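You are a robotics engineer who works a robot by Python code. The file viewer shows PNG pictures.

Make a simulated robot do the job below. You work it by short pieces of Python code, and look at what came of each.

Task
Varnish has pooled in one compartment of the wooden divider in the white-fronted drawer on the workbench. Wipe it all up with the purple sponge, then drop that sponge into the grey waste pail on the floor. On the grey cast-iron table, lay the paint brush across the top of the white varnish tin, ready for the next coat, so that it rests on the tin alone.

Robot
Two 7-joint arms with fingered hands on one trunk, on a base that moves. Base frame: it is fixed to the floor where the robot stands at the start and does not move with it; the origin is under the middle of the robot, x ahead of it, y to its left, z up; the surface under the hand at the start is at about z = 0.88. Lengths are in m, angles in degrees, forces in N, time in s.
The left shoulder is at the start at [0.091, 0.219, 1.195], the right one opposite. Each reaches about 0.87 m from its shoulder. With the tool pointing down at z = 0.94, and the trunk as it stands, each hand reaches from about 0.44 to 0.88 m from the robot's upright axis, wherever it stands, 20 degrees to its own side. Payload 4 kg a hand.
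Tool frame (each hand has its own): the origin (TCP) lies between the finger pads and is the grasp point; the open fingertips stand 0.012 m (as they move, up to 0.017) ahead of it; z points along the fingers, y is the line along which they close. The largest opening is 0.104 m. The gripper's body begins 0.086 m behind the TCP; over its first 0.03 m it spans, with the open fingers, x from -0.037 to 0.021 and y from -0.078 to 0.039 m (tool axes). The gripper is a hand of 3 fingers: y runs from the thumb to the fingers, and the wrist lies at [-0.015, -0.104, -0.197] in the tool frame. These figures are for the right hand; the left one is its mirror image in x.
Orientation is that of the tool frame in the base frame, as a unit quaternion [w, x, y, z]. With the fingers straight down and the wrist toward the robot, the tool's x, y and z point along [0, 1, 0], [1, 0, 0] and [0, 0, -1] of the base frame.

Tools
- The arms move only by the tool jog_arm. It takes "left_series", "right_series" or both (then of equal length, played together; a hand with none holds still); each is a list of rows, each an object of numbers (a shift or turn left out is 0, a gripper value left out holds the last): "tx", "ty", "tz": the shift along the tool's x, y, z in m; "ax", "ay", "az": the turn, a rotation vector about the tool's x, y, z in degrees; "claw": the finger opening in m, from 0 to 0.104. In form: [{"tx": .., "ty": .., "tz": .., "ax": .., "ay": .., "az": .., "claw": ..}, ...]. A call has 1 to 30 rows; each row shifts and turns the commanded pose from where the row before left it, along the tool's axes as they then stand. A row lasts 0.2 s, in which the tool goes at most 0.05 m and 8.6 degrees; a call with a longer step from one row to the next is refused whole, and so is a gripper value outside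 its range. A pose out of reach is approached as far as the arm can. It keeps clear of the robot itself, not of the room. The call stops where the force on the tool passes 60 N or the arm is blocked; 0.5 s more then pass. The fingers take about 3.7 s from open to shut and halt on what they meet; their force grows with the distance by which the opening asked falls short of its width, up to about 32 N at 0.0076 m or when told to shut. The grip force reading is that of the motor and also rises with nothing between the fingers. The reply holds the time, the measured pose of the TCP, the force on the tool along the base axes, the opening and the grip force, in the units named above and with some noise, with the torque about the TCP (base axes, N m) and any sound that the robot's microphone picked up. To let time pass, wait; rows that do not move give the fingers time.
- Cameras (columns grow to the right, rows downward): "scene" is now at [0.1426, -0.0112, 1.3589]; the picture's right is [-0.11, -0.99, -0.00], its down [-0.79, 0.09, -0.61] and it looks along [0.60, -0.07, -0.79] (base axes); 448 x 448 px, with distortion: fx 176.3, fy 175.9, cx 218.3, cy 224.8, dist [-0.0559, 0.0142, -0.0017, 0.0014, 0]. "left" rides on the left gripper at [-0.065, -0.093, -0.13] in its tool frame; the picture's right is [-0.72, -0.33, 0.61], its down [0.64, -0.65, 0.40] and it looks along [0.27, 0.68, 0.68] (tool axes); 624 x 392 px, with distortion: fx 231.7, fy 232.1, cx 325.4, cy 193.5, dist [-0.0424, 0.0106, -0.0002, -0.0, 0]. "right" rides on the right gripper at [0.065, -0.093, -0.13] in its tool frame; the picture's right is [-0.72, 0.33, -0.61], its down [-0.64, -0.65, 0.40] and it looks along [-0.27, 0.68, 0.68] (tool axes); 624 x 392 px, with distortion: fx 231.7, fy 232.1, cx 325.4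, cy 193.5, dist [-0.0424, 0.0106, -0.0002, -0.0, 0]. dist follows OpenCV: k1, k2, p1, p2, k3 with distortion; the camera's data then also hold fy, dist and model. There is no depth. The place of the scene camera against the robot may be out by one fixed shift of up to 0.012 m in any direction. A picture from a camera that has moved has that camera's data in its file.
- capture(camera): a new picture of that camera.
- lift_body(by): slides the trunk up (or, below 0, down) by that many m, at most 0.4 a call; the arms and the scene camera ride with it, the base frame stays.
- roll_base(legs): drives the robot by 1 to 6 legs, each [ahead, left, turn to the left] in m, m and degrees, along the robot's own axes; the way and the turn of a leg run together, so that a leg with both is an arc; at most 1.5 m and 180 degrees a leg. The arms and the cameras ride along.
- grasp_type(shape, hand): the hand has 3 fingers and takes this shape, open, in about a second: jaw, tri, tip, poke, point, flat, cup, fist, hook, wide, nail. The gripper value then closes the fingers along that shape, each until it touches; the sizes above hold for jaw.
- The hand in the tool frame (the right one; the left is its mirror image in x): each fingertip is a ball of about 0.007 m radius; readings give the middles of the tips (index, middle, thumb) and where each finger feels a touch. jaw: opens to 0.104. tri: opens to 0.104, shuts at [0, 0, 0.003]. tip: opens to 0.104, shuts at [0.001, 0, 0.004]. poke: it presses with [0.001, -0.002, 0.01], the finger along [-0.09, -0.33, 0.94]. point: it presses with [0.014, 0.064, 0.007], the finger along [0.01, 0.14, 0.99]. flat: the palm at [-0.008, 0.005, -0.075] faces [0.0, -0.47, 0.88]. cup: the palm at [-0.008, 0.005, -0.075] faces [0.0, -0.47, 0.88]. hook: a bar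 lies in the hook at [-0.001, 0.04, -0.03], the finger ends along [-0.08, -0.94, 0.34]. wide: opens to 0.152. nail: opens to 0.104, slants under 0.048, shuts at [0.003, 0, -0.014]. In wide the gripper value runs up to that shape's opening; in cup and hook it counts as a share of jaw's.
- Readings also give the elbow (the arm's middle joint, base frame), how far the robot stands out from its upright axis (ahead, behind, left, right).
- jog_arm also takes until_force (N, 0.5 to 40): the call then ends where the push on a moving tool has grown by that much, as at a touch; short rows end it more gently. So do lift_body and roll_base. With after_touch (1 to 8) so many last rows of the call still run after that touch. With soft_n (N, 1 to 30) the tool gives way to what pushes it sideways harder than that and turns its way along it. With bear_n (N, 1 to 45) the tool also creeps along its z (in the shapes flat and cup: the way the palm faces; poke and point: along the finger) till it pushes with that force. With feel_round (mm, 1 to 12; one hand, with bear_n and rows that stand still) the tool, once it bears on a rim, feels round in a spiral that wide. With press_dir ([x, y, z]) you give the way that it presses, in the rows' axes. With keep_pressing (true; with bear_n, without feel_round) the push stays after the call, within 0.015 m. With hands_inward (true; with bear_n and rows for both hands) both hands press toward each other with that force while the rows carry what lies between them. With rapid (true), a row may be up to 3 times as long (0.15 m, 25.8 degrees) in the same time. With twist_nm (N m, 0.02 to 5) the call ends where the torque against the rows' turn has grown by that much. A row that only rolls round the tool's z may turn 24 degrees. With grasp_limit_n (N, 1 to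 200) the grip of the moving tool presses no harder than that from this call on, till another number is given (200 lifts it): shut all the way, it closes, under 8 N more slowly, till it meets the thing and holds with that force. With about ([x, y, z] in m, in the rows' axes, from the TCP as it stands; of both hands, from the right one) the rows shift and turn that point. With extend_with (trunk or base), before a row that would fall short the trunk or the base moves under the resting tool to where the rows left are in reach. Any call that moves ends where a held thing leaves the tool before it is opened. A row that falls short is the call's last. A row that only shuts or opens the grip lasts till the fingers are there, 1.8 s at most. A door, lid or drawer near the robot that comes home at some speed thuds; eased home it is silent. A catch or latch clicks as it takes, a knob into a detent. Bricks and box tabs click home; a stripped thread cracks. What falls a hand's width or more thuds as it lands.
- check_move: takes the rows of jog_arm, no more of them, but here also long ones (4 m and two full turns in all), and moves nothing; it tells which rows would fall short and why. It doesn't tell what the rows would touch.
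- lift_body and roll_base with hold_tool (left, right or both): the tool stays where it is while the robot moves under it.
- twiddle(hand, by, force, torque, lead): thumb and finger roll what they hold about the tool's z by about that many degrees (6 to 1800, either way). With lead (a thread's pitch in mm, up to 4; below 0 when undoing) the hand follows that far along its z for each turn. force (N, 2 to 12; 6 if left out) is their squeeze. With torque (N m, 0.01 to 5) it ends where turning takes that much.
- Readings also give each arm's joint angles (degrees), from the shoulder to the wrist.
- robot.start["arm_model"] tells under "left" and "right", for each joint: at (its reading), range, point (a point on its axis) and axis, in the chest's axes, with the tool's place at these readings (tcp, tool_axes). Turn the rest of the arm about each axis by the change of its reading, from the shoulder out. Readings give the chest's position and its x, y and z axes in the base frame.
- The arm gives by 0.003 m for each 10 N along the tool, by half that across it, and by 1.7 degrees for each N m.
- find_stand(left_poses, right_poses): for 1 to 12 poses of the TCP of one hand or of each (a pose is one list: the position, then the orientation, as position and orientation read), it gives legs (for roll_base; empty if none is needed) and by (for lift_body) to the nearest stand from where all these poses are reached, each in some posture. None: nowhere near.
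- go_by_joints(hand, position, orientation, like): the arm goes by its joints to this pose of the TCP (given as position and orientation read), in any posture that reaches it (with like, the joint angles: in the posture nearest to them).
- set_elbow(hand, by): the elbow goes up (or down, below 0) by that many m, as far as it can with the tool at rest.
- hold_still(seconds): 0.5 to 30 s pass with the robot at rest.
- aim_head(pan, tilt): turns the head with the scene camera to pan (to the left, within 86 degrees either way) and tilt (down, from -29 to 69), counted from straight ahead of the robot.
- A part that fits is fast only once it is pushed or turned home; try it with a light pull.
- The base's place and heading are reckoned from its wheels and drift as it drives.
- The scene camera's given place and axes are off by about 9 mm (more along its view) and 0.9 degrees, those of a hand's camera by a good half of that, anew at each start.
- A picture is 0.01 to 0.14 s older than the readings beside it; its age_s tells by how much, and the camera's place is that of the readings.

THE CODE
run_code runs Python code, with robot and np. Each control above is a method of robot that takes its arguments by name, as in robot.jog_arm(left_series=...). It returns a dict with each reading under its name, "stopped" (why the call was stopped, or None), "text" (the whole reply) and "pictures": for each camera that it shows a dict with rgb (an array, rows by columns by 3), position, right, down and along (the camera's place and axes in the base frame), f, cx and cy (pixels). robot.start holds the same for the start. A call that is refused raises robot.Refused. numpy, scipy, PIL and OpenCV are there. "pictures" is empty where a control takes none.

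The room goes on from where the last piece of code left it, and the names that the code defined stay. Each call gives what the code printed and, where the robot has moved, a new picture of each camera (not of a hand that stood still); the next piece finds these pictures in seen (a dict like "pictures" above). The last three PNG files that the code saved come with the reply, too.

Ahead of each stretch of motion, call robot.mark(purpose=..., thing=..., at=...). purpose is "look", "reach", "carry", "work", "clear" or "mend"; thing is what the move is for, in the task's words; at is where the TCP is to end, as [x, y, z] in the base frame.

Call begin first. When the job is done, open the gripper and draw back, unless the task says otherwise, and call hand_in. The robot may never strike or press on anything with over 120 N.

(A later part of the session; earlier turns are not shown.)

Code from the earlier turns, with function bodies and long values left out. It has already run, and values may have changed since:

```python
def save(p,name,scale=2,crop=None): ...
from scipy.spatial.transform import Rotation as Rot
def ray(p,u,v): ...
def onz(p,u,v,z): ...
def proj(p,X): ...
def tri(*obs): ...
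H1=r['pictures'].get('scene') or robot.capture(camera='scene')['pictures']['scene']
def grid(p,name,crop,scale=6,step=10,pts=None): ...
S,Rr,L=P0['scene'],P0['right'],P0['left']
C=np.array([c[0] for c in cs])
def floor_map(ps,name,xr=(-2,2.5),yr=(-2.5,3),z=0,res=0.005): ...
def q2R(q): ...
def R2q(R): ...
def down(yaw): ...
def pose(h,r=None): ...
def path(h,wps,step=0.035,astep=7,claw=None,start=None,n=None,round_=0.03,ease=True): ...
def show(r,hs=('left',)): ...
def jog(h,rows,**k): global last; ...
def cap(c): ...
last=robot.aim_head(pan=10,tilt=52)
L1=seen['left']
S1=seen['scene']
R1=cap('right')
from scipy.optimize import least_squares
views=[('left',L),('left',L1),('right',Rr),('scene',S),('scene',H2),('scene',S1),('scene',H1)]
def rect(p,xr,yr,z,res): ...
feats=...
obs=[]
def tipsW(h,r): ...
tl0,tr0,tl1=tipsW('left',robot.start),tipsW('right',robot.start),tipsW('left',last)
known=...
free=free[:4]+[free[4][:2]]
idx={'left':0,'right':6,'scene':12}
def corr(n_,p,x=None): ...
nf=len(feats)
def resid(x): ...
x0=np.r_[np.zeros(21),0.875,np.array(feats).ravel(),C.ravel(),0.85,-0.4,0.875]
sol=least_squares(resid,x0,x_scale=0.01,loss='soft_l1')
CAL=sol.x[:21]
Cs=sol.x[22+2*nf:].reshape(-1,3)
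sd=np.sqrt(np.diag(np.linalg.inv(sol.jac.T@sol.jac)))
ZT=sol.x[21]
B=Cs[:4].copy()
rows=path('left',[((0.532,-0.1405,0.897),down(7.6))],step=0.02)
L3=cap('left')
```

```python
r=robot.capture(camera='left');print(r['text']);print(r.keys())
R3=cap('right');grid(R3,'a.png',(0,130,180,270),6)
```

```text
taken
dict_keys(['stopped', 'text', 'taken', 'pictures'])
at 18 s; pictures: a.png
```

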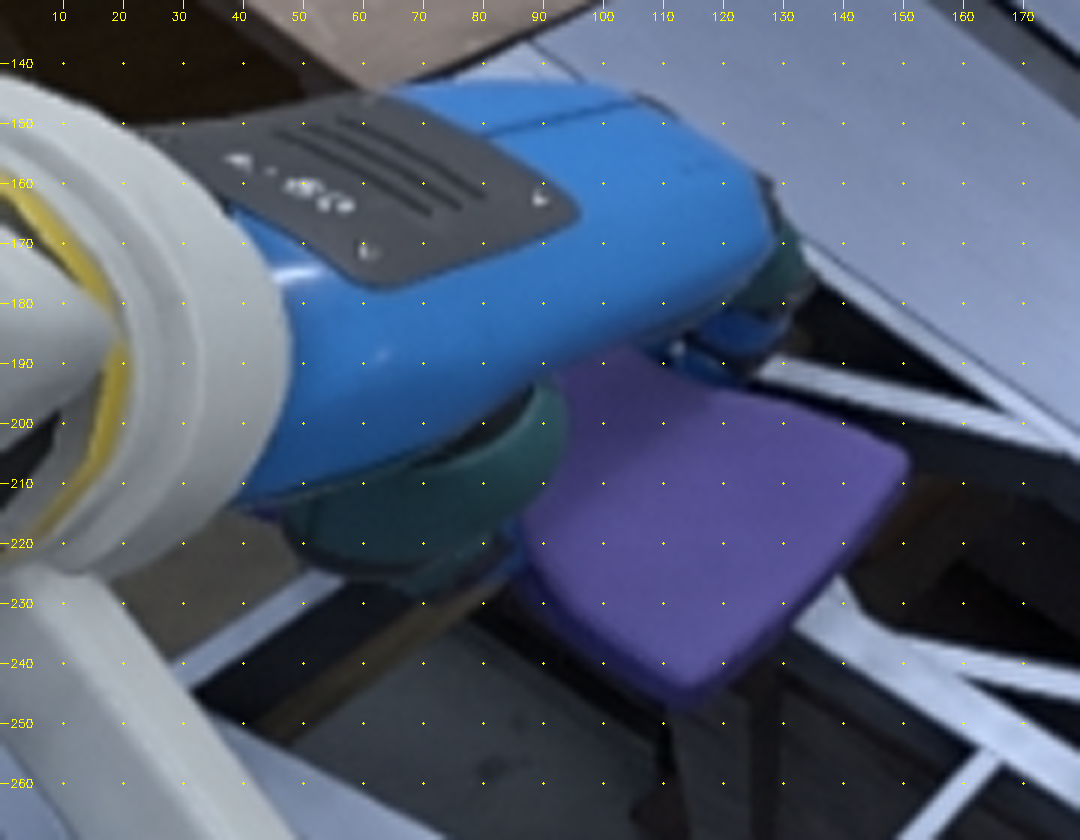

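```python
last=robot.hold_still(seconds=0.8);show(last)
L3=corr('left',cap('left'));grid(L3,'a.png',(255,145,455,335),5,pts=tipsW('left',last))
S3=corr('scene',cap('scene'));grid(S3,'b.png',(250,200,320,260),12,pts=tipsW('left',last))
```

```text
t 19.3 stopped: None
   left_position: [0.5344, -0.1384, 0.9014]
   left_orientation: [-0.002, 0.658, 0.753, 0.001]
   left_wrist_force: [-0.1, -0.3, 0.4]
   left_mean force: [0.04, 0.04, 0.72]
   left_wrist_torque: [-0.01, 0.0, 0.03]
   left_opening: 0.038
   left_gripper_force: 0.3
   left_shape: jaw
   left_fingertips: [[-0.0065, 0.0283, 0.0044], [0.0115, 0.0288, 0.0039], [0.0004, -0.026, 0.0026]]
   left_joint angles: [82.4, 13.2, -80.0, 89.0, 45.2, -90.1, 101.5]
   left_elbow: [0.4079, 0.1832, 1.1431]
   trunk travel left (down, up): [-0.591, 0.349]
   robot x, y, heading: [0.0013, 0.0019, -0.1]
   chest position: [0.0032, -0.0032, 1.1742]
at 19 s; pictures: scene, left, a.png, b.png
```

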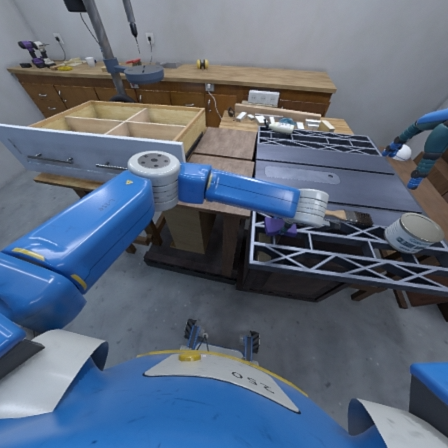

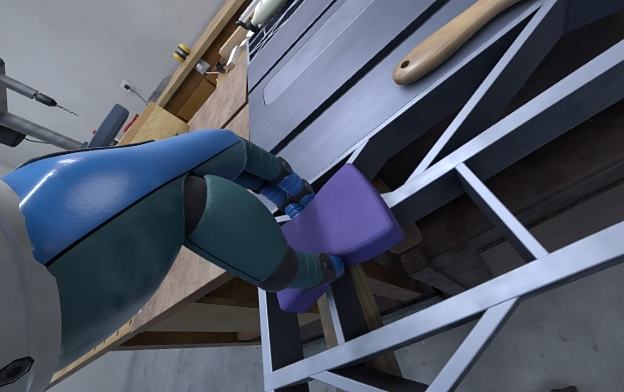

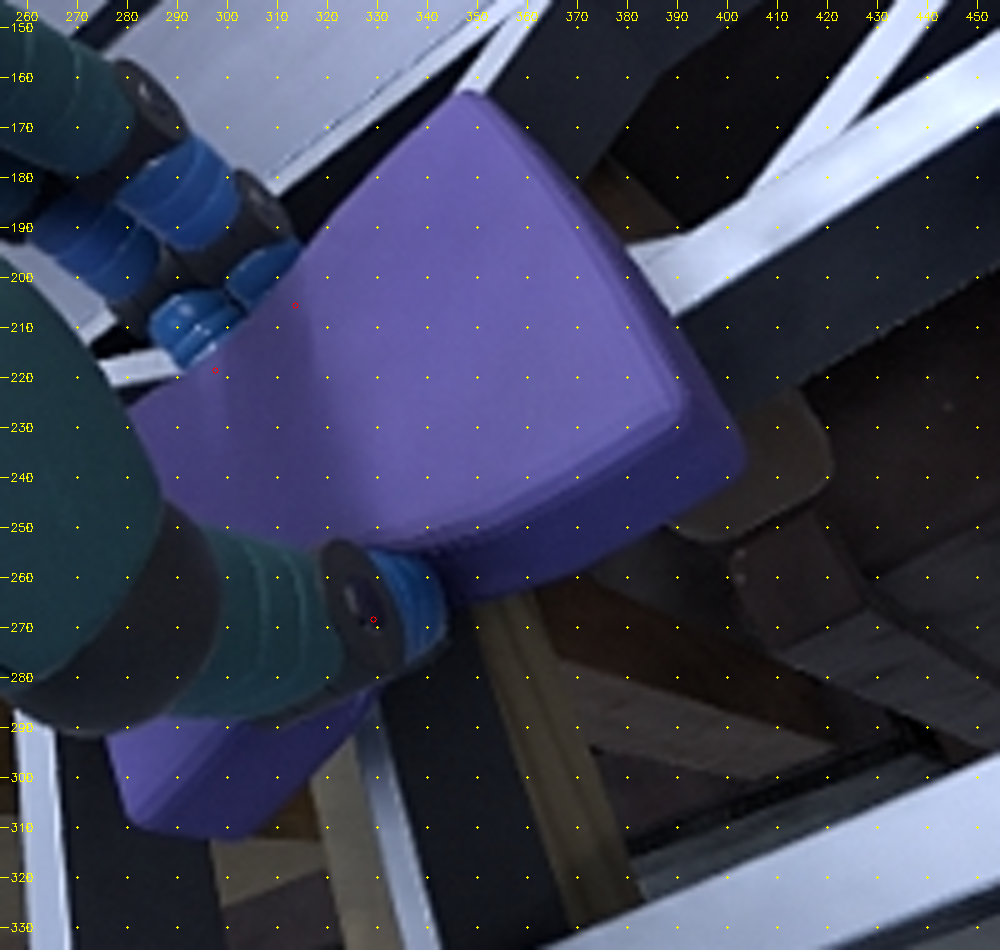

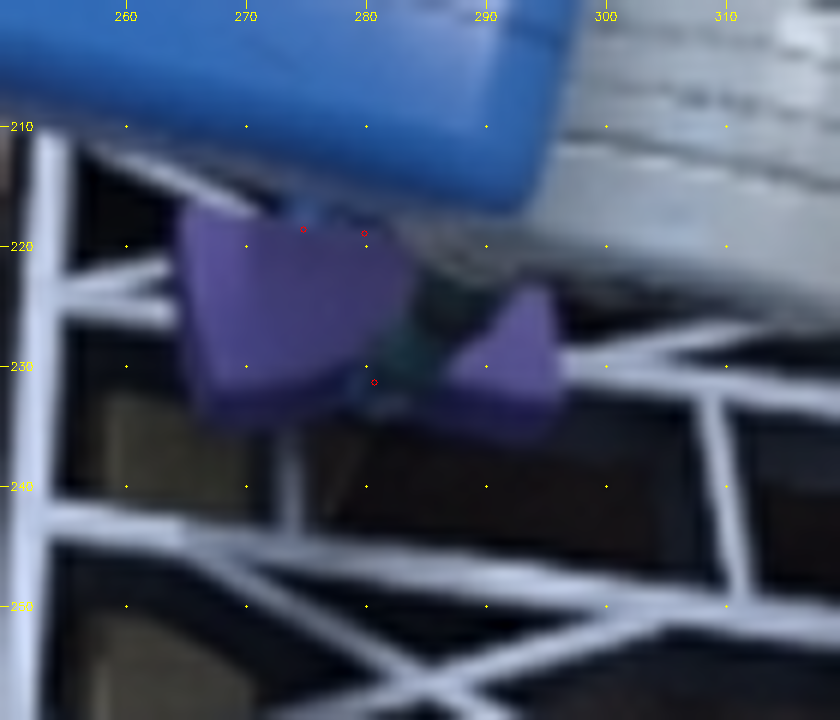

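```python
robot.mark(purpose='carry',thing='purple sponge',at=[0.534,-0.138,1.20])
r=jog('left',[{'claw':0.033}],grasp_limit_n=10)
last=robot.lift_body(by=0.30);show(last,('left','right'))
```

```text
t 20.2 stopped: None
   left_position: [0.5342, -0.1385, 0.9017]
   left_orientation: [-0.002, 0.658, 0.753, 0.001]
   left_wrist_force: [-0.2, -0.3, 1.7]
   left_mean force: [-0.24, -0.12, 0.37]
   left_wrist_torque: [0.0, 0.0, 0.0]
   left_opening: 0.0335
   left_gripper_force: 5.9
   left_shape: jaw
   left_fingertips: [[-0.0058, 0.0244, 0.0036], [0.0111, 0.0268, 0.0042], [0.0007, -0.0186, 0.0022]]
   left_joint angles: [82.4, 13.2, -80.0, 89.0, 45.2, -90.1, 101.5]
   left_elbow: [0.4079, 0.1832, 1.1431]
   left joints allow a turn about the tool's z of: [160.0, -70.0]
   trunk travel left (down, up): [-0.591, 0.349]
   robot x, y, heading: [0.0013, 0.0019, -0.1]
   chest position: [0.0031, -0.0032, 1.1742]
t 24.6 stopped: None
   left_position: [0.5344, -0.1394, 1.2009]
   left_orientation: [-0.002, 0.658, 0.753, 0.001]
   left_wrist_force: [-0.6, -0.5, -0.9]
   left_wrist_torque: [-0.02, 0.02, 0.01]
   left_opening: 0.034
   left_gripper_force: 3.0
   left_shape: jaw
   left_fingertips: [[-0.006, 0.0271, 0.0041], [0.0103, 0.0281, 0.0039], [-0.0004, -0.0234, 0.0035]]
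   left_joint angles: [82.6, 13.4, -80.1, 89.3, 45.5, -90.1, 101.7]
   left_elbow: [0.4059, 0.1839, 1.4423]
   right_position: [0.5386, -0.3291, 1.4537]
   right_orientation: [-0.001, 0.707, 0.707, 0.0]
   right_wrist_force: [0.0, 0.6, 0.4]
   right_wrist_torque: [-0.04, 0.0, -0.01]
   right_opening: 0.1036
   right_gripper_force: 0.0
   right_shape: jaw
   right_fingertips: [[0.0055, 0.0578, 0.0031], [-0.0104, 0.0582, 0.0031], [-0.0006, -0.0585, 0.0021]]
   right_joint angles: [48.7, 81.8, -14.7, 113.1, -102.2, 90.4, -141.5]
   right_elbow: [0.2112, -0.519, 1.4969]
   trunk travel left (down, up): [-0.891, 0.049]
   robot x, y, heading: [0.0013, 0.0019, -0.1]
   chest position: [0.0036, -0.003, 1.4721]
at 25 s; pictures: scene, right, left
```

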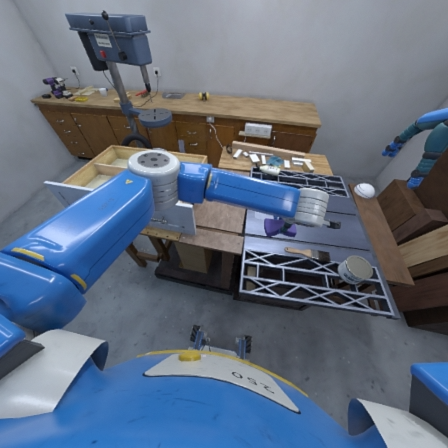

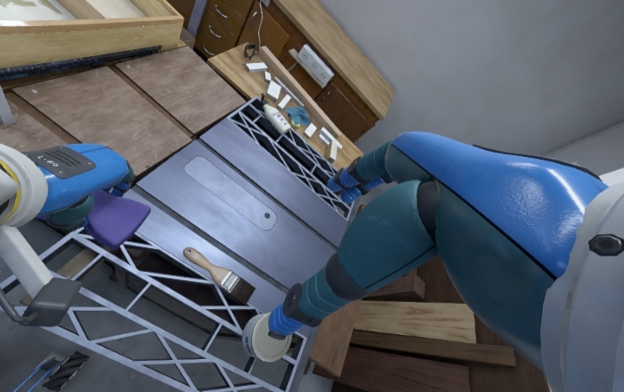

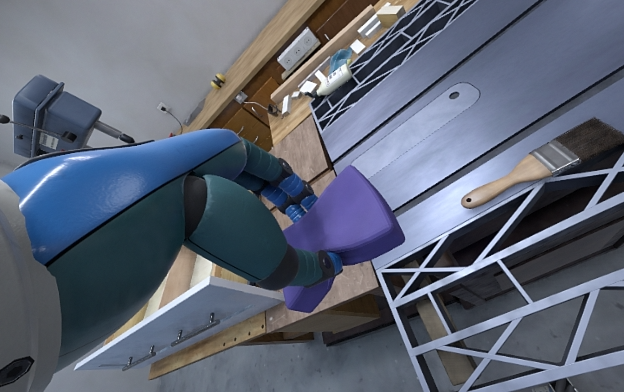

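```python
def grab(src=None):
    out={}
    for c in ('scene','left','right'):
        p=dict(src[c]) if (src and c in src) else dict(cap(c))
        p['heading']=last['robot x, y, heading'][2]
        out[c]=corr(c,p)
    return out
V4=grab(seen)
grid(V4['right'],'a.png',(0,0,220,140),6)
grid(V4['scene'],'b.png',(30,130,230,250),6)
_=floor_map([V4['scene'],V4['left'],corr('left',L)],'c.png',xr=(-0.6,1.5),yr=(-0.8,2),res=0.005)
```

```text
at 25 s; pictures: a.png, b.png, c.png
```

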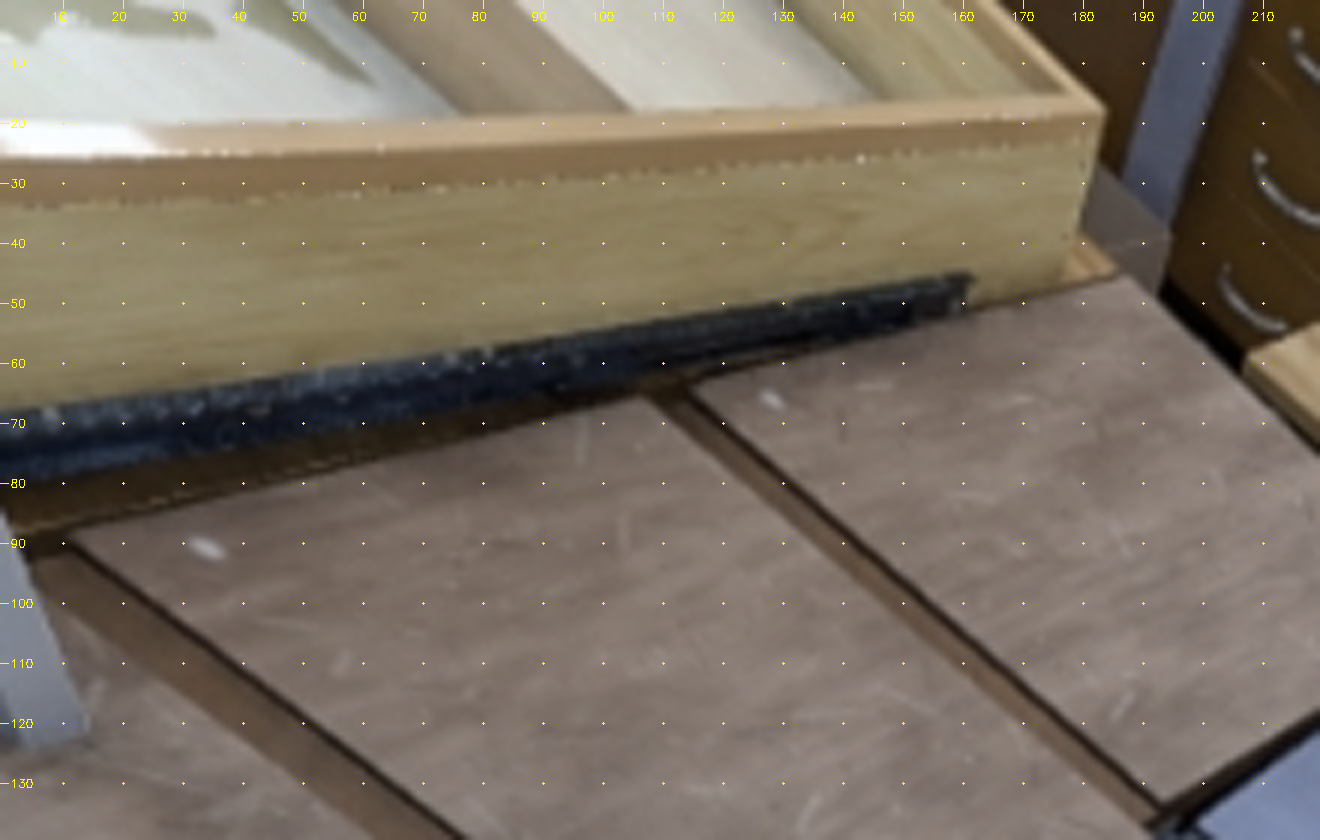

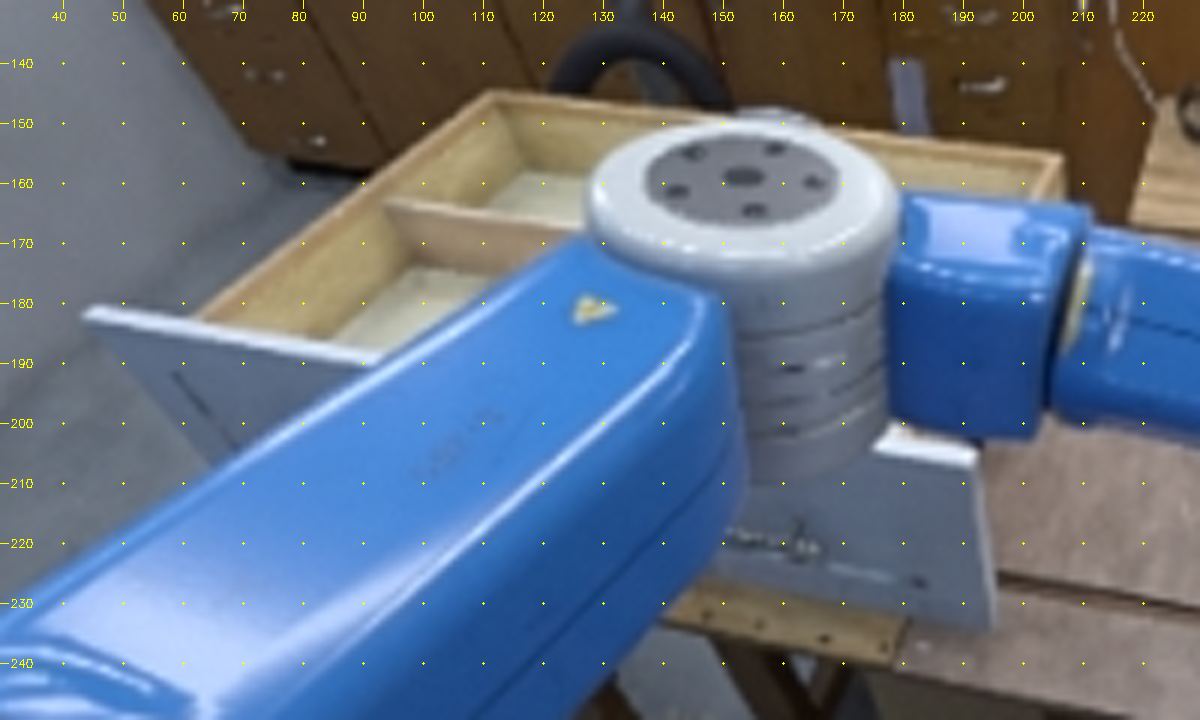

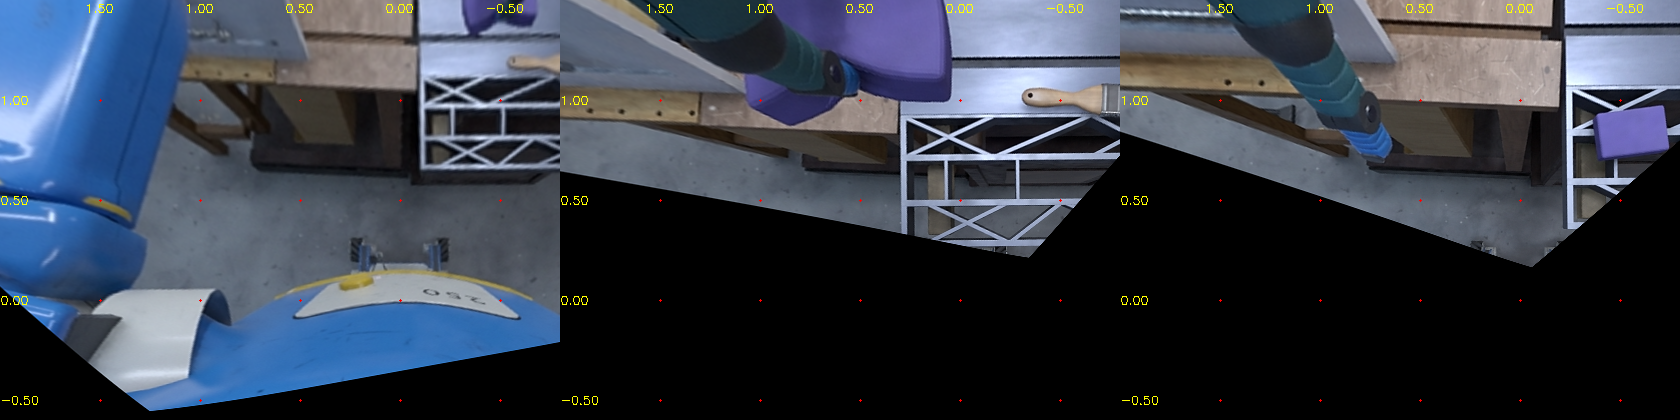

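```python
cS,cS1,cH1,cL,cR=corr('scene',S),corr('scene',S1),corr('scene',H1),corr('left',L),corr('right',Rr)
s4,r4,l4=V4['scene'],V4['right'],V4['left']
print('front top right(near edge)',tri((cS,123,153),(cS1,182.5,144),(s4,192,206.5),(l4,210,284)))
print('front bottom right',tri((cS,144.5,203.5),(s4,195.5,234),(r4,3,125),(l4,284,301)))
print('back right top outer',tri((cS1,204.5,107.3),(s4,206.5,155),(r4,183.5,17)))
print('back left top outer',tri((cS1,89,99.7),(s4,111,144.3)))
print('divider left end',tri((cS1,65,116),(s4,94,163.3)))
print('divider right end',tri((cS1,185,125.5),(cH1,349,163),(r4,104.5,18)))
for z in (0.89,0.9,0.91): print(z,onz(s4,99,174,z),onz(r4,76,18,z),onz(r4,60,13,z),onz(r4,35,5,z),onz(r4,2,6,z))
for z in (0.99,1.0,1.01): print(z,'cross',onz(cS,53,137.5,z),onz(cS1,124,120.7,z))
```

```text
front top right(near edge) (array([0.6625, 0.2123, 1.082 ]), [0.0003, 0.0021, 0.0042, 0.0034])
front bottom right (array([0.6459, 0.2131, 0.8812]), [0.0038, 0.0055, 0.0006, 0.0023])
back right top outer (array([1.2212, 0.2741, 0.9984]), [0.0033, 0.002, 0.0019])
back left top outer (array([1.2673, 1.038 , 0.9926]), [0.0014, 0.0014])
divider left end (array([1.0217, 1.0193, 0.991 ]), [0.0002, 0.0002])
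divider right end (array([0.9723, 0.3086, 0.9991]), [0.0013, 0.0039, 0.0029])
0.89 [1.0334 1.0484 0.89  ] [0.9988 0.4321 0.89  ] [0.9754 0.4525 0.89  ] [0.9424 0.4813 0.89  ] [0.8765 0.4815 0.89  ]
0.9 [1.0221 1.035  0.9   ] [0.9908 0.4221 0.9   ] [0.9677 0.4422 0.9   ] [0.9352 0.4705 0.9   ] [0.8703 0.4707 0.9   ]
0.91 [1.0108 1.0215 0.91  ] [0.9828 0.412  0.91  ] [0.9601 0.4318 0.91  ] [0.928  0.4597 0.91  ] [0.8641 0.4599 0.91  ]
0.99 cross [1.0068 0.6478 0.99  ] [1.007  0.6489 0.99  ]
1.0 cross [0.9843 0.6302 1.    ] [0.9844 0.6319 1.    ]
1.01 cross [0.9617 0.6127 1.01  ] [0.9619 0.6149 1.01  ]
at 25 s; pictures: none, as the robot has not moved
```

```python
robot.mark(purpose='carry',thing='purple sponge',at=[0.714,0.36,1.20])
last=robot.roll_base(legs=[[0.18,0.50,0]]);show(last,('left',))
```

```text
t 28.5 stopped: None
   left_position: [0.7142, 0.3729, 1.2004]
   left_orientation: [-0.003, 0.661, 0.751, -0.001]
   left_wrist_force: [0.5, -0.4, -0.3]
   left_wrist_torque: [-0.01, 0.0, 0.03]
   left_opening: 0.0332
   left_gripper_force: 1.9
   left_shape: jaw
   left_fingertips: [[-0.0055, 0.0263, 0.0035], [0.0103, 0.0281, 0.0039], [-0.0004, -0.0215, 0.003]]
   left_joint angles: [82.6, 13.5, -80.0, 89.4, 45.5, -90.2, 101.7]
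   left_elbow: [0.5886, 0.6933, 1.4433]
   trunk travel left (down, up): [-0.889, 0.051]
   robot x, y, heading: [0.1818, 0.5128, -0.5]
   chest position: [0.1865, 0.5136, 1.4743]
at 28 s; pictures: scene, right, left
```

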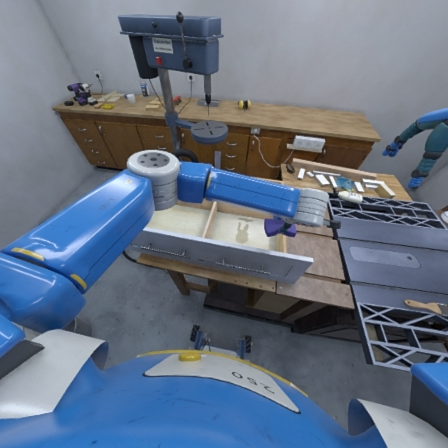

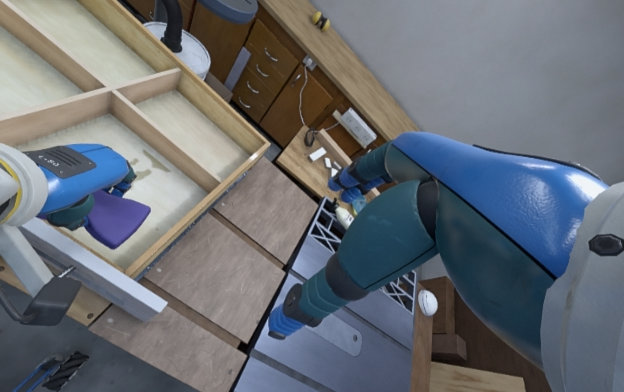

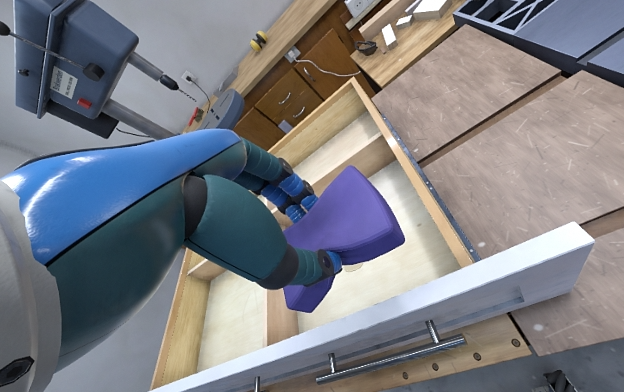

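```python
V5=grab(seen);s5,r5,l5=V5['scene'],V5['right'],V5['left']
def avg(c,n=8):
    ps=[cap(c) for _ in range(n)];p=dict(ps[0])
    p['rgb']=np.mean([q['rgb'].astype(float) for q in ps],0).round().astype(np.uint8)
    for k in('position','right','down','along'): p[k]=np.mean([q[k] for q in ps],0)
    p['heading']=last['robot x, y, heading'][2]
    return corr(c,p)
s5=avg('scene')
grid(s5,'a.png',(180,190,320,290),9)
grid(r5,'b.png',(0,50,280,330),4)
_=floor_map([s5,r5,l5],'c.png',xr=(0.62,1.1),yr=(0.2,0.75),z=0.905,res=0.001)
```

```text
at 29 s; pictures: a.png, b.png, c.png
```

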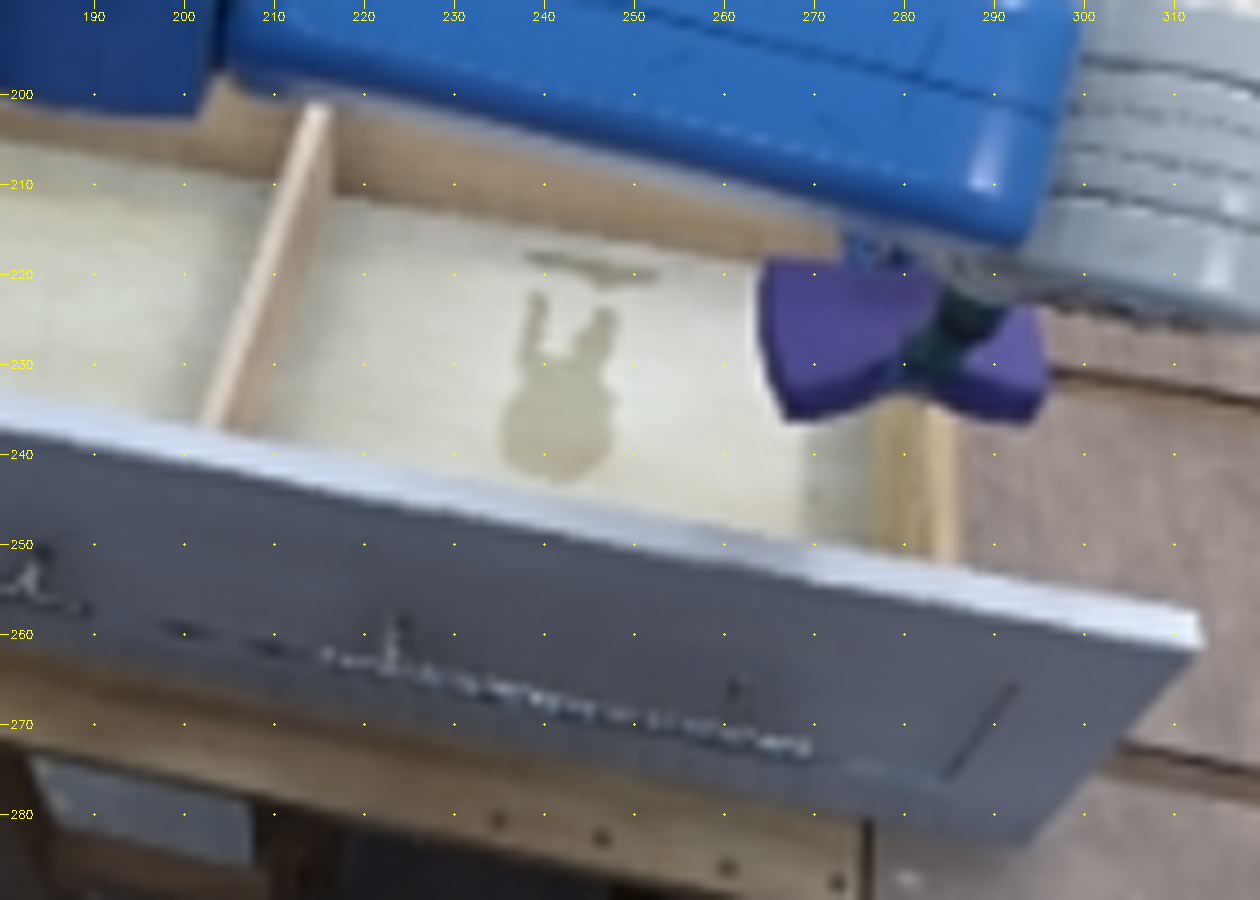

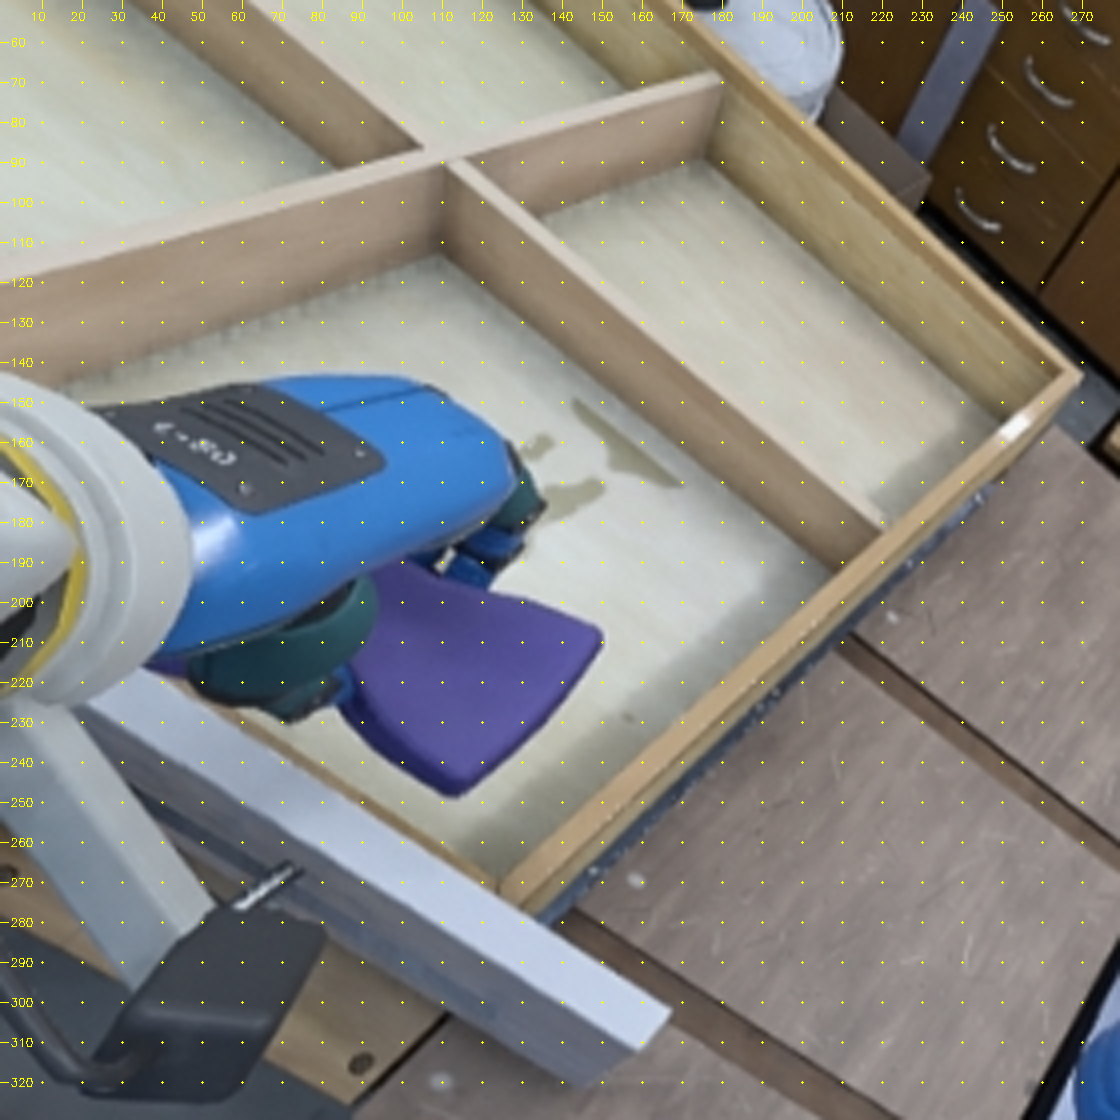

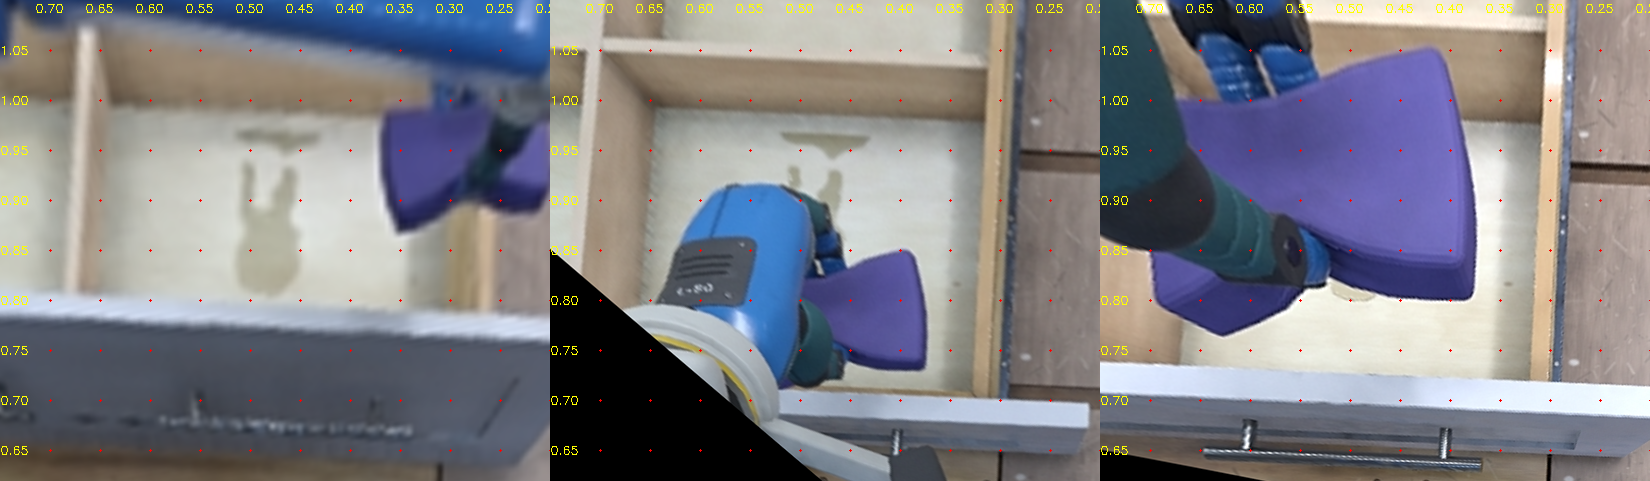

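```python
r5=avg('right');l5=avg('left')
grid(l5,'a.png',(380,150,620,310),5)
grid(l5,'b.png',(250,150,440,330),6)
print('front top right far corner',tri((r5,167,303),(s5,312.5,257.5),(l5,574,221)))
print('front top right near corner',tri((r5,159.5,312),(s5,313.5,261.5),(l5,595,240)))
print('strip R',tri((r5,170.5,171.5),(s5,253.3,220.3)),'strip L',tri((r5,142.5,148.8),(s5,237.5,218)))
print('floor corner',tri((r5,110,112.5),(s5,216,211)))
print('back right top',tri((r5,269.5,143.5),(l5,353,77)))
print('div right end top',tri((r5,219,182.5),(l5,382,134)))
for z in (0.99,1.0): print('div near top edge',onz(r5,111,90,z),onz(r5,219,183,z),'left div',onz(r5,0,122,z),'side wall inner front',onz(r5,124.5,271,z+0.01))
print('front inner top',onz(r5,167,303,1.08),onz(r5,35,217,1.08),onz(s5,185,234,1.08))
```

```text
front top right far corner (array([0.6762, 0.2206, 1.082 ]), [0.0, 0.0006, 0.0006])
front top right near corner (array([0.6595, 0.2209, 1.0837]), [0.0008, 0.0003, 0.0006])
strip R (array([0.9594, 0.4282, 0.9095]), [0.0003, 0.0003]) strip L (array([0.9608, 0.5167, 0.912 ]), [0.002, 0.002])
floor corner (array([0.9924, 0.6427, 0.9083]), [0.0002, 0.0002])
back right top (array([1.2249, 0.2794, 0.9866]), [0.0011, 0.0011])
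div right end top (array([0.9754, 0.3042, 0.9941]), [0.0024, 0.0024])
div near top edge [0.9979 0.6425 0.99  ] [0.9773 0.3061 0.99  ] left div [0.7978 0.6573 0.99  ] side wall inner front [0.6951 0.3154 1.    ]
div near top edge [0.9916 0.6359 1.    ] [0.9713 0.3051 1.    ] left div [0.7949 0.6504 1.    ] side wall inner front [0.6939 0.3142 1.01  ]
front inner top [0.6764 0.2205 1.08  ] [0.6872 0.4496 1.08  ] [0.7012 0.7163 1.08  ]
at 29 s; pictures: a.png, b.png
```

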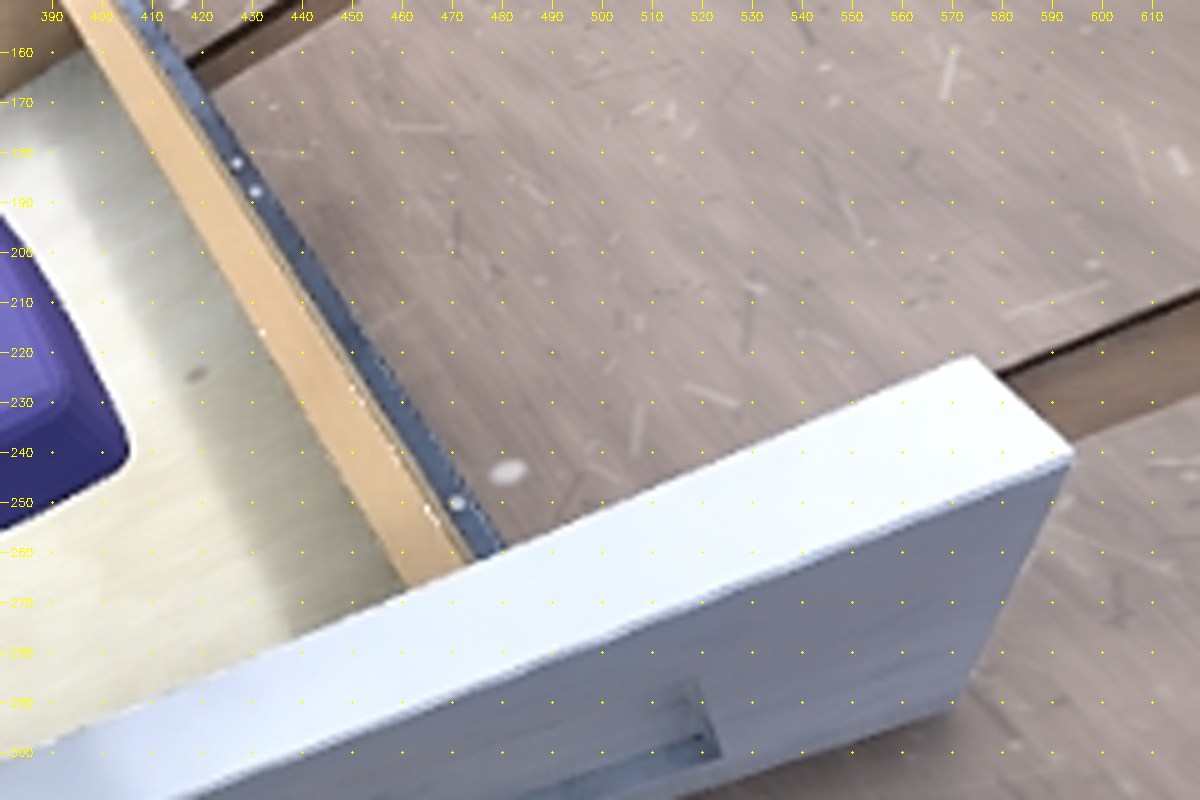

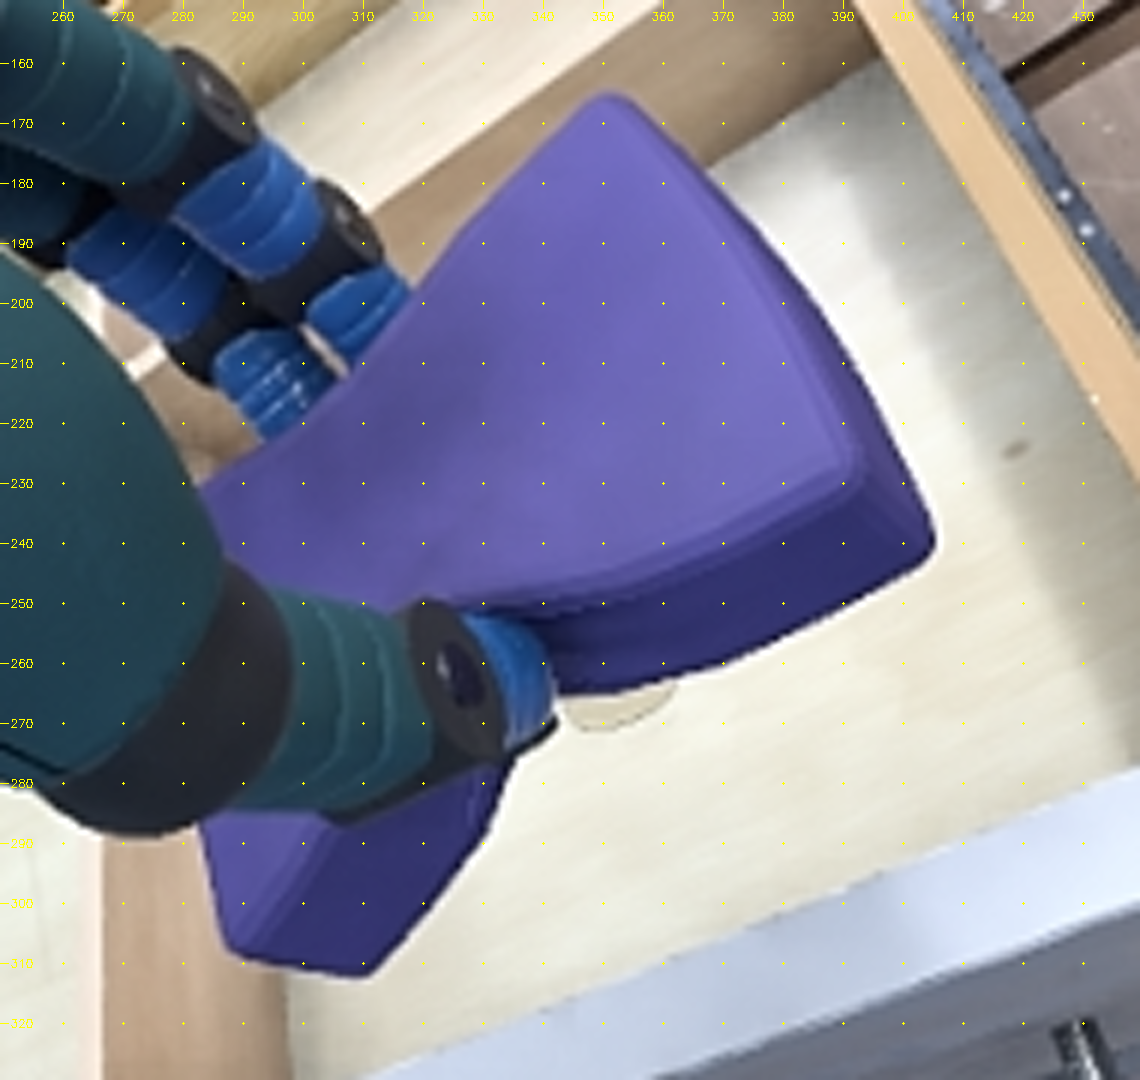

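```python
Rw=down(-93)
poses=[list(p)+R2q(Rw) for p in [(0.835,0.56,0.935),(0.835,0.41,0.935),(0.928,0.40,0.925),(0.932,0.55,0.925),(0.84,0.5,1.13)]]
fs=robot.find_stand(left_poses=poses);print(fs['text'])
_=floor_map([s5,s4],'a.png',xr=(0.1,1.0),yr=(-0.2,1.1),z=0.0,res=0.002)
grid(s5,'b.png',(160,280,330,370),7)
```

```text
legs: [[0.075, 0.0, 0.0], [0.0, 0.0, -60.0]]
by: -0.2
at 29 s; pictures: scene, a.png, b.png
```

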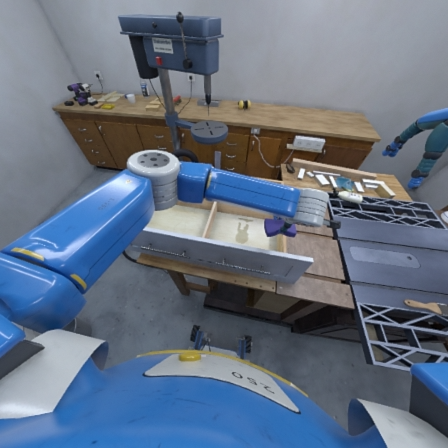

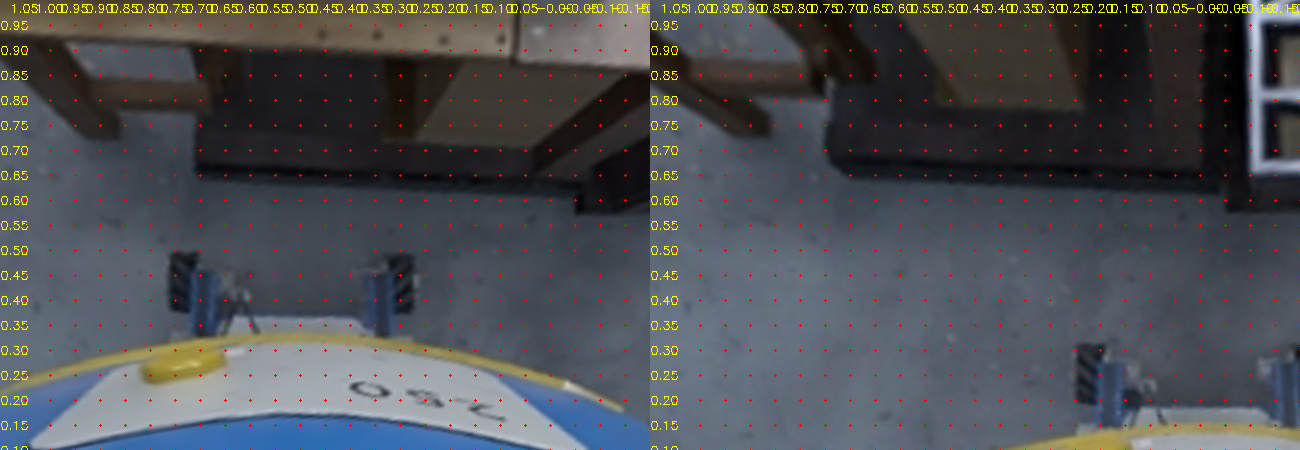

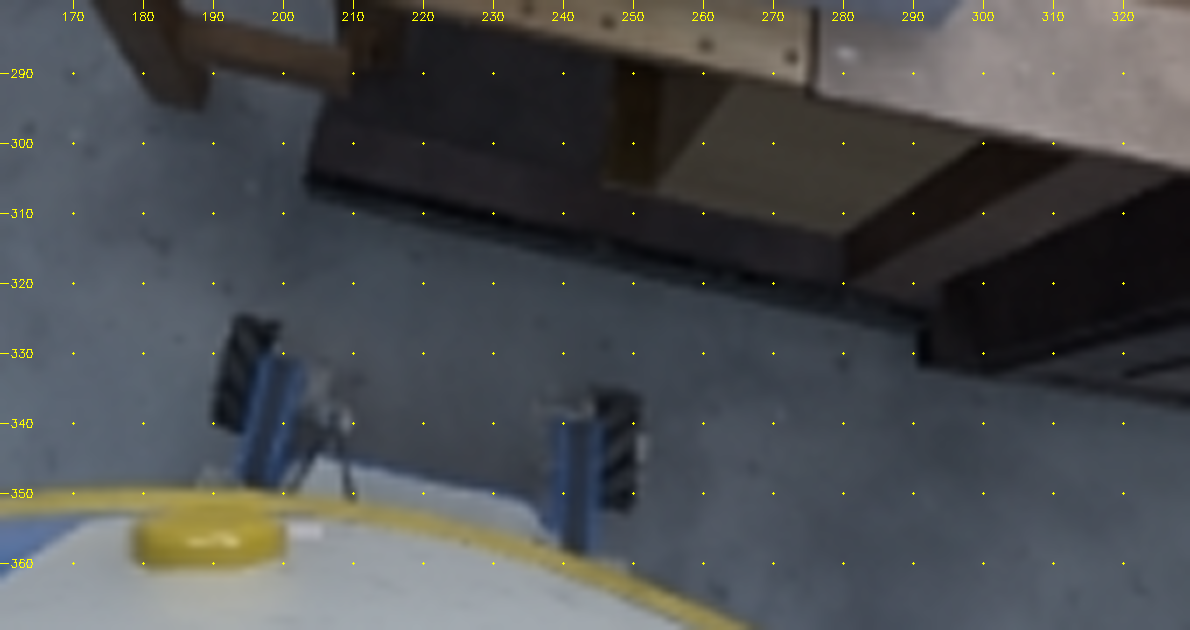

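```python
AM=robot.start['arm_model']
def fk(h,q):
    m=AM[h];Rc=Rot.identity();t=np.zeros(3);pts=[]
    for i in range(7):
        pt=Rc.apply(m['point'][i])+t;ax=Rc.apply(m['axis'][i]);ax/=np.linalg.norm(ax);pts.append(pt)
        Ri=Rot.from_rotvec(ax*np.radians(q[i]-m['at'][i]));Rc=Ri*Rc;t=Ri.apply(t-pt)+pt
    return Rc.apply(m['tcp'])+t,Rc*Rot.from_matrix(np.array(m['tool_axes']).T),np.array(pts)
def chest(r=None):
    r=r or last;return np.array(r['chest position']),Rot.from_matrix(np.array(r['chest axes']).T)
cp,cR_=chest();p,Rm,pts=fk('left',last['left_joint angles']);print(cp+cR_.apply(p),R2q(cR_*Rm),cp+cR_.apply(pts[3]))
def ik(h,P,Rt,cp,cR_,q0):
    lo,hi=np.array(AM[h]['range']).T
    def f(q):
        p,Rm,_=fk(h,q);return np.r_[(cp+cR_.apply(p)-P)*1000,((cR_*Rm).inv()*Rt).as_rotvec(degrees=True)*3,(q-q0)*0.02]
    s=least_squares(f,np.clip(q0,lo+3,hi-3),bounds=(lo+2,hi-2));return s.x,np.linalg.norm(s.fun[:6]),cp+cR_.apply(fk(h,s.x)[2][3])
for bx,by,hd,cz in [(0.28,0.47,-3,1.37),(0.28,0.42,-3,1.37),(0.28,0.45,-3,1.32)]:
    q=np.array(last['left_joint angles']);print(bx,by,hd,cz)
    for P in [(0.84,0.5,1.13),(0.835,0.56,0.935),(0.835,0.41,0.935),(0.928,0.40,0.925),(0.932,0.55,0.925)]:
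        q,e,el=ik('left',np.array(P),Rw,np.array([bx+0.004,by,cz]),Rot.from_euler('z',hd,degrees=True),q);print('  ',P,q.round(0),round(e,1),el)
```

```text
[0.7139 0.3744 1.2032] [-0.0008090111290124887, 0.660330002976805, 0.7509751088717352, -0.00013610558868353174] [0.591  0.6939 1.4433]
0.28 0.47 -3 1.37
   (0.84, 0.5, 1.13) [ 52.  40. -39.  91.  89. -78. -42.] 0.0 [0.6406 0.825  1.2506]
   (0.835, 0.56, 0.935) [ 37.  37. -44.  77.  86. -66. -65.] 0.0 [0.5869 0.8333 1.1798]
   (0.835, 0.41, 0.935) [ 46.  20. -50.  68.  77. -62. -54.] 0.0 [0.6238 0.7321 1.1748]
   (0.928, 0.4, 0.925) [ 66.   1. -46.  11.  94. -61. -87.] 5.0 [0.6612 0.5964 1.2531]
   (0.932, 0.55, 0.925) [  65.   11.  -41.    4.   96.  -73. -102.] 8.3 [0.6768 0.6548 1.26  ]
0.28 0.42 -3 1.37
   (0.84, 0.5, 1.13) [ 48.  44. -34.  92.  90. -82. -46.] 0.0 [0.6216 0.802  1.245 ]
   (0.835, 0.56, 0.935) [ 34.  40. -38.  77.  87. -70. -70.] 0.0 [0.5702 0.8039 1.1787]
   (0.835, 0.41, 0.935) [ 41.  25. -45.  72.  77. -65. -57.] 0.0 [0.6082 0.7159 1.1666]
   (0.928, 0.4, 0.925) [ 60.   9. -39.  24.  84. -66. -84.] 0.1 [0.6614 0.6012 1.2288]
   (0.932, 0.55, 0.925) [ 52.  25. -36.  35.  88. -74. -90.] 0.0 [0.6482 0.7006 1.2141]
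0.28 0.45 -3 1.32
   (0.84, 0.5, 1.13) [ 54.  41. -33.  93.  91. -85. -40.] 0.0 [0.6433 0.8113 1.2135]
   (0.835, 0.56, 0.935) [ 36.  41. -38.  83.  85. -72. -62.] 0.0 [0.5822 0.8323 1.1399]
   (0.835, 0.41, 0.935) [ 45.  24. -45.  77.  76. -68. -50.] 0.0 [0.6238 0.7362 1.1314]
   (0.928, 0.4, 0.925) [ 60.  11. -41.  36.  82. -68. -72.] 0.0 [0.6651 0.6422 1.1836]
   (0.932, 0.55, 0.925) [ 52.  27. -36.  48.  86. -75. -79.] 0.0 [0.6477 0.7441 1.169 ]
at 29 s; pictures: none, as the robot has not moved
```

```python
robot.mark(purpose='carry',thing='purple sponge',at=[0.84,0.555,0.97])
last=robot.roll_base(legs=[[0.096,-0.09,-2.5]]);show(last,())
rows=path('left',[((0.84,0.52,1.13),down(-83)),((0.84,0.555,1.07),Rw)])
ck=robot.check_move(left_series=rows);print(len(rows),ck['text'])
if 'every row' in ck['text'] and not last['stopped']: r=jog('left',rows)
```

```text
t 30.5 stopped: None
   trunk travel left (down, up): [-0.889, 0.051]
   robot x, y, heading: [0.2732, 0.4219, -3.3]
   chest position: [0.2771, 0.4156, 1.4741]
16 every row is in reach
left fingertips at the last pose, as now bent (base frame): [[0.831, 0.534, 1.065], [0.848, 0.531, 1.064], [0.84, 0.583, 1.065]]
t 34.3 stopped: None
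   left_position: [0.8393, 0.5602, 1.0692]
   left_orientation: [0.004, 1.0, -0.024, 0.001]
   left_wrist_force: [-0.6, 0.4, 0.4]
   left_wrist_torque: [-0.01, -0.01, -0.03]
   left_opening: 0.0328
   left_gripper_force: 2.0
   left_shape: jaw
   left_fingertips: [[-0.0068, 0.0248, 0.0036], [0.0109, 0.0271, 0.0044], [-0.0005, -0.0218, 0.0033]]
   left_joint angles: [59.5, 54.9, -80.7, 79.0, 122.6, -47.7, -75.9]
   left_elbow: [0.6197, 0.8285, 1.4061]
   left joints allow a turn about the tool's z of: [120.0, -30.0]
   trunk travel left (down, up): [-0.889, 0.051]
   robot x, y, heading: [0.2732, 0.4219, -3.3]
   chest position: [0.274, 0.4212, 1.4729]
at 34 s; pictures: scene, right, left
```

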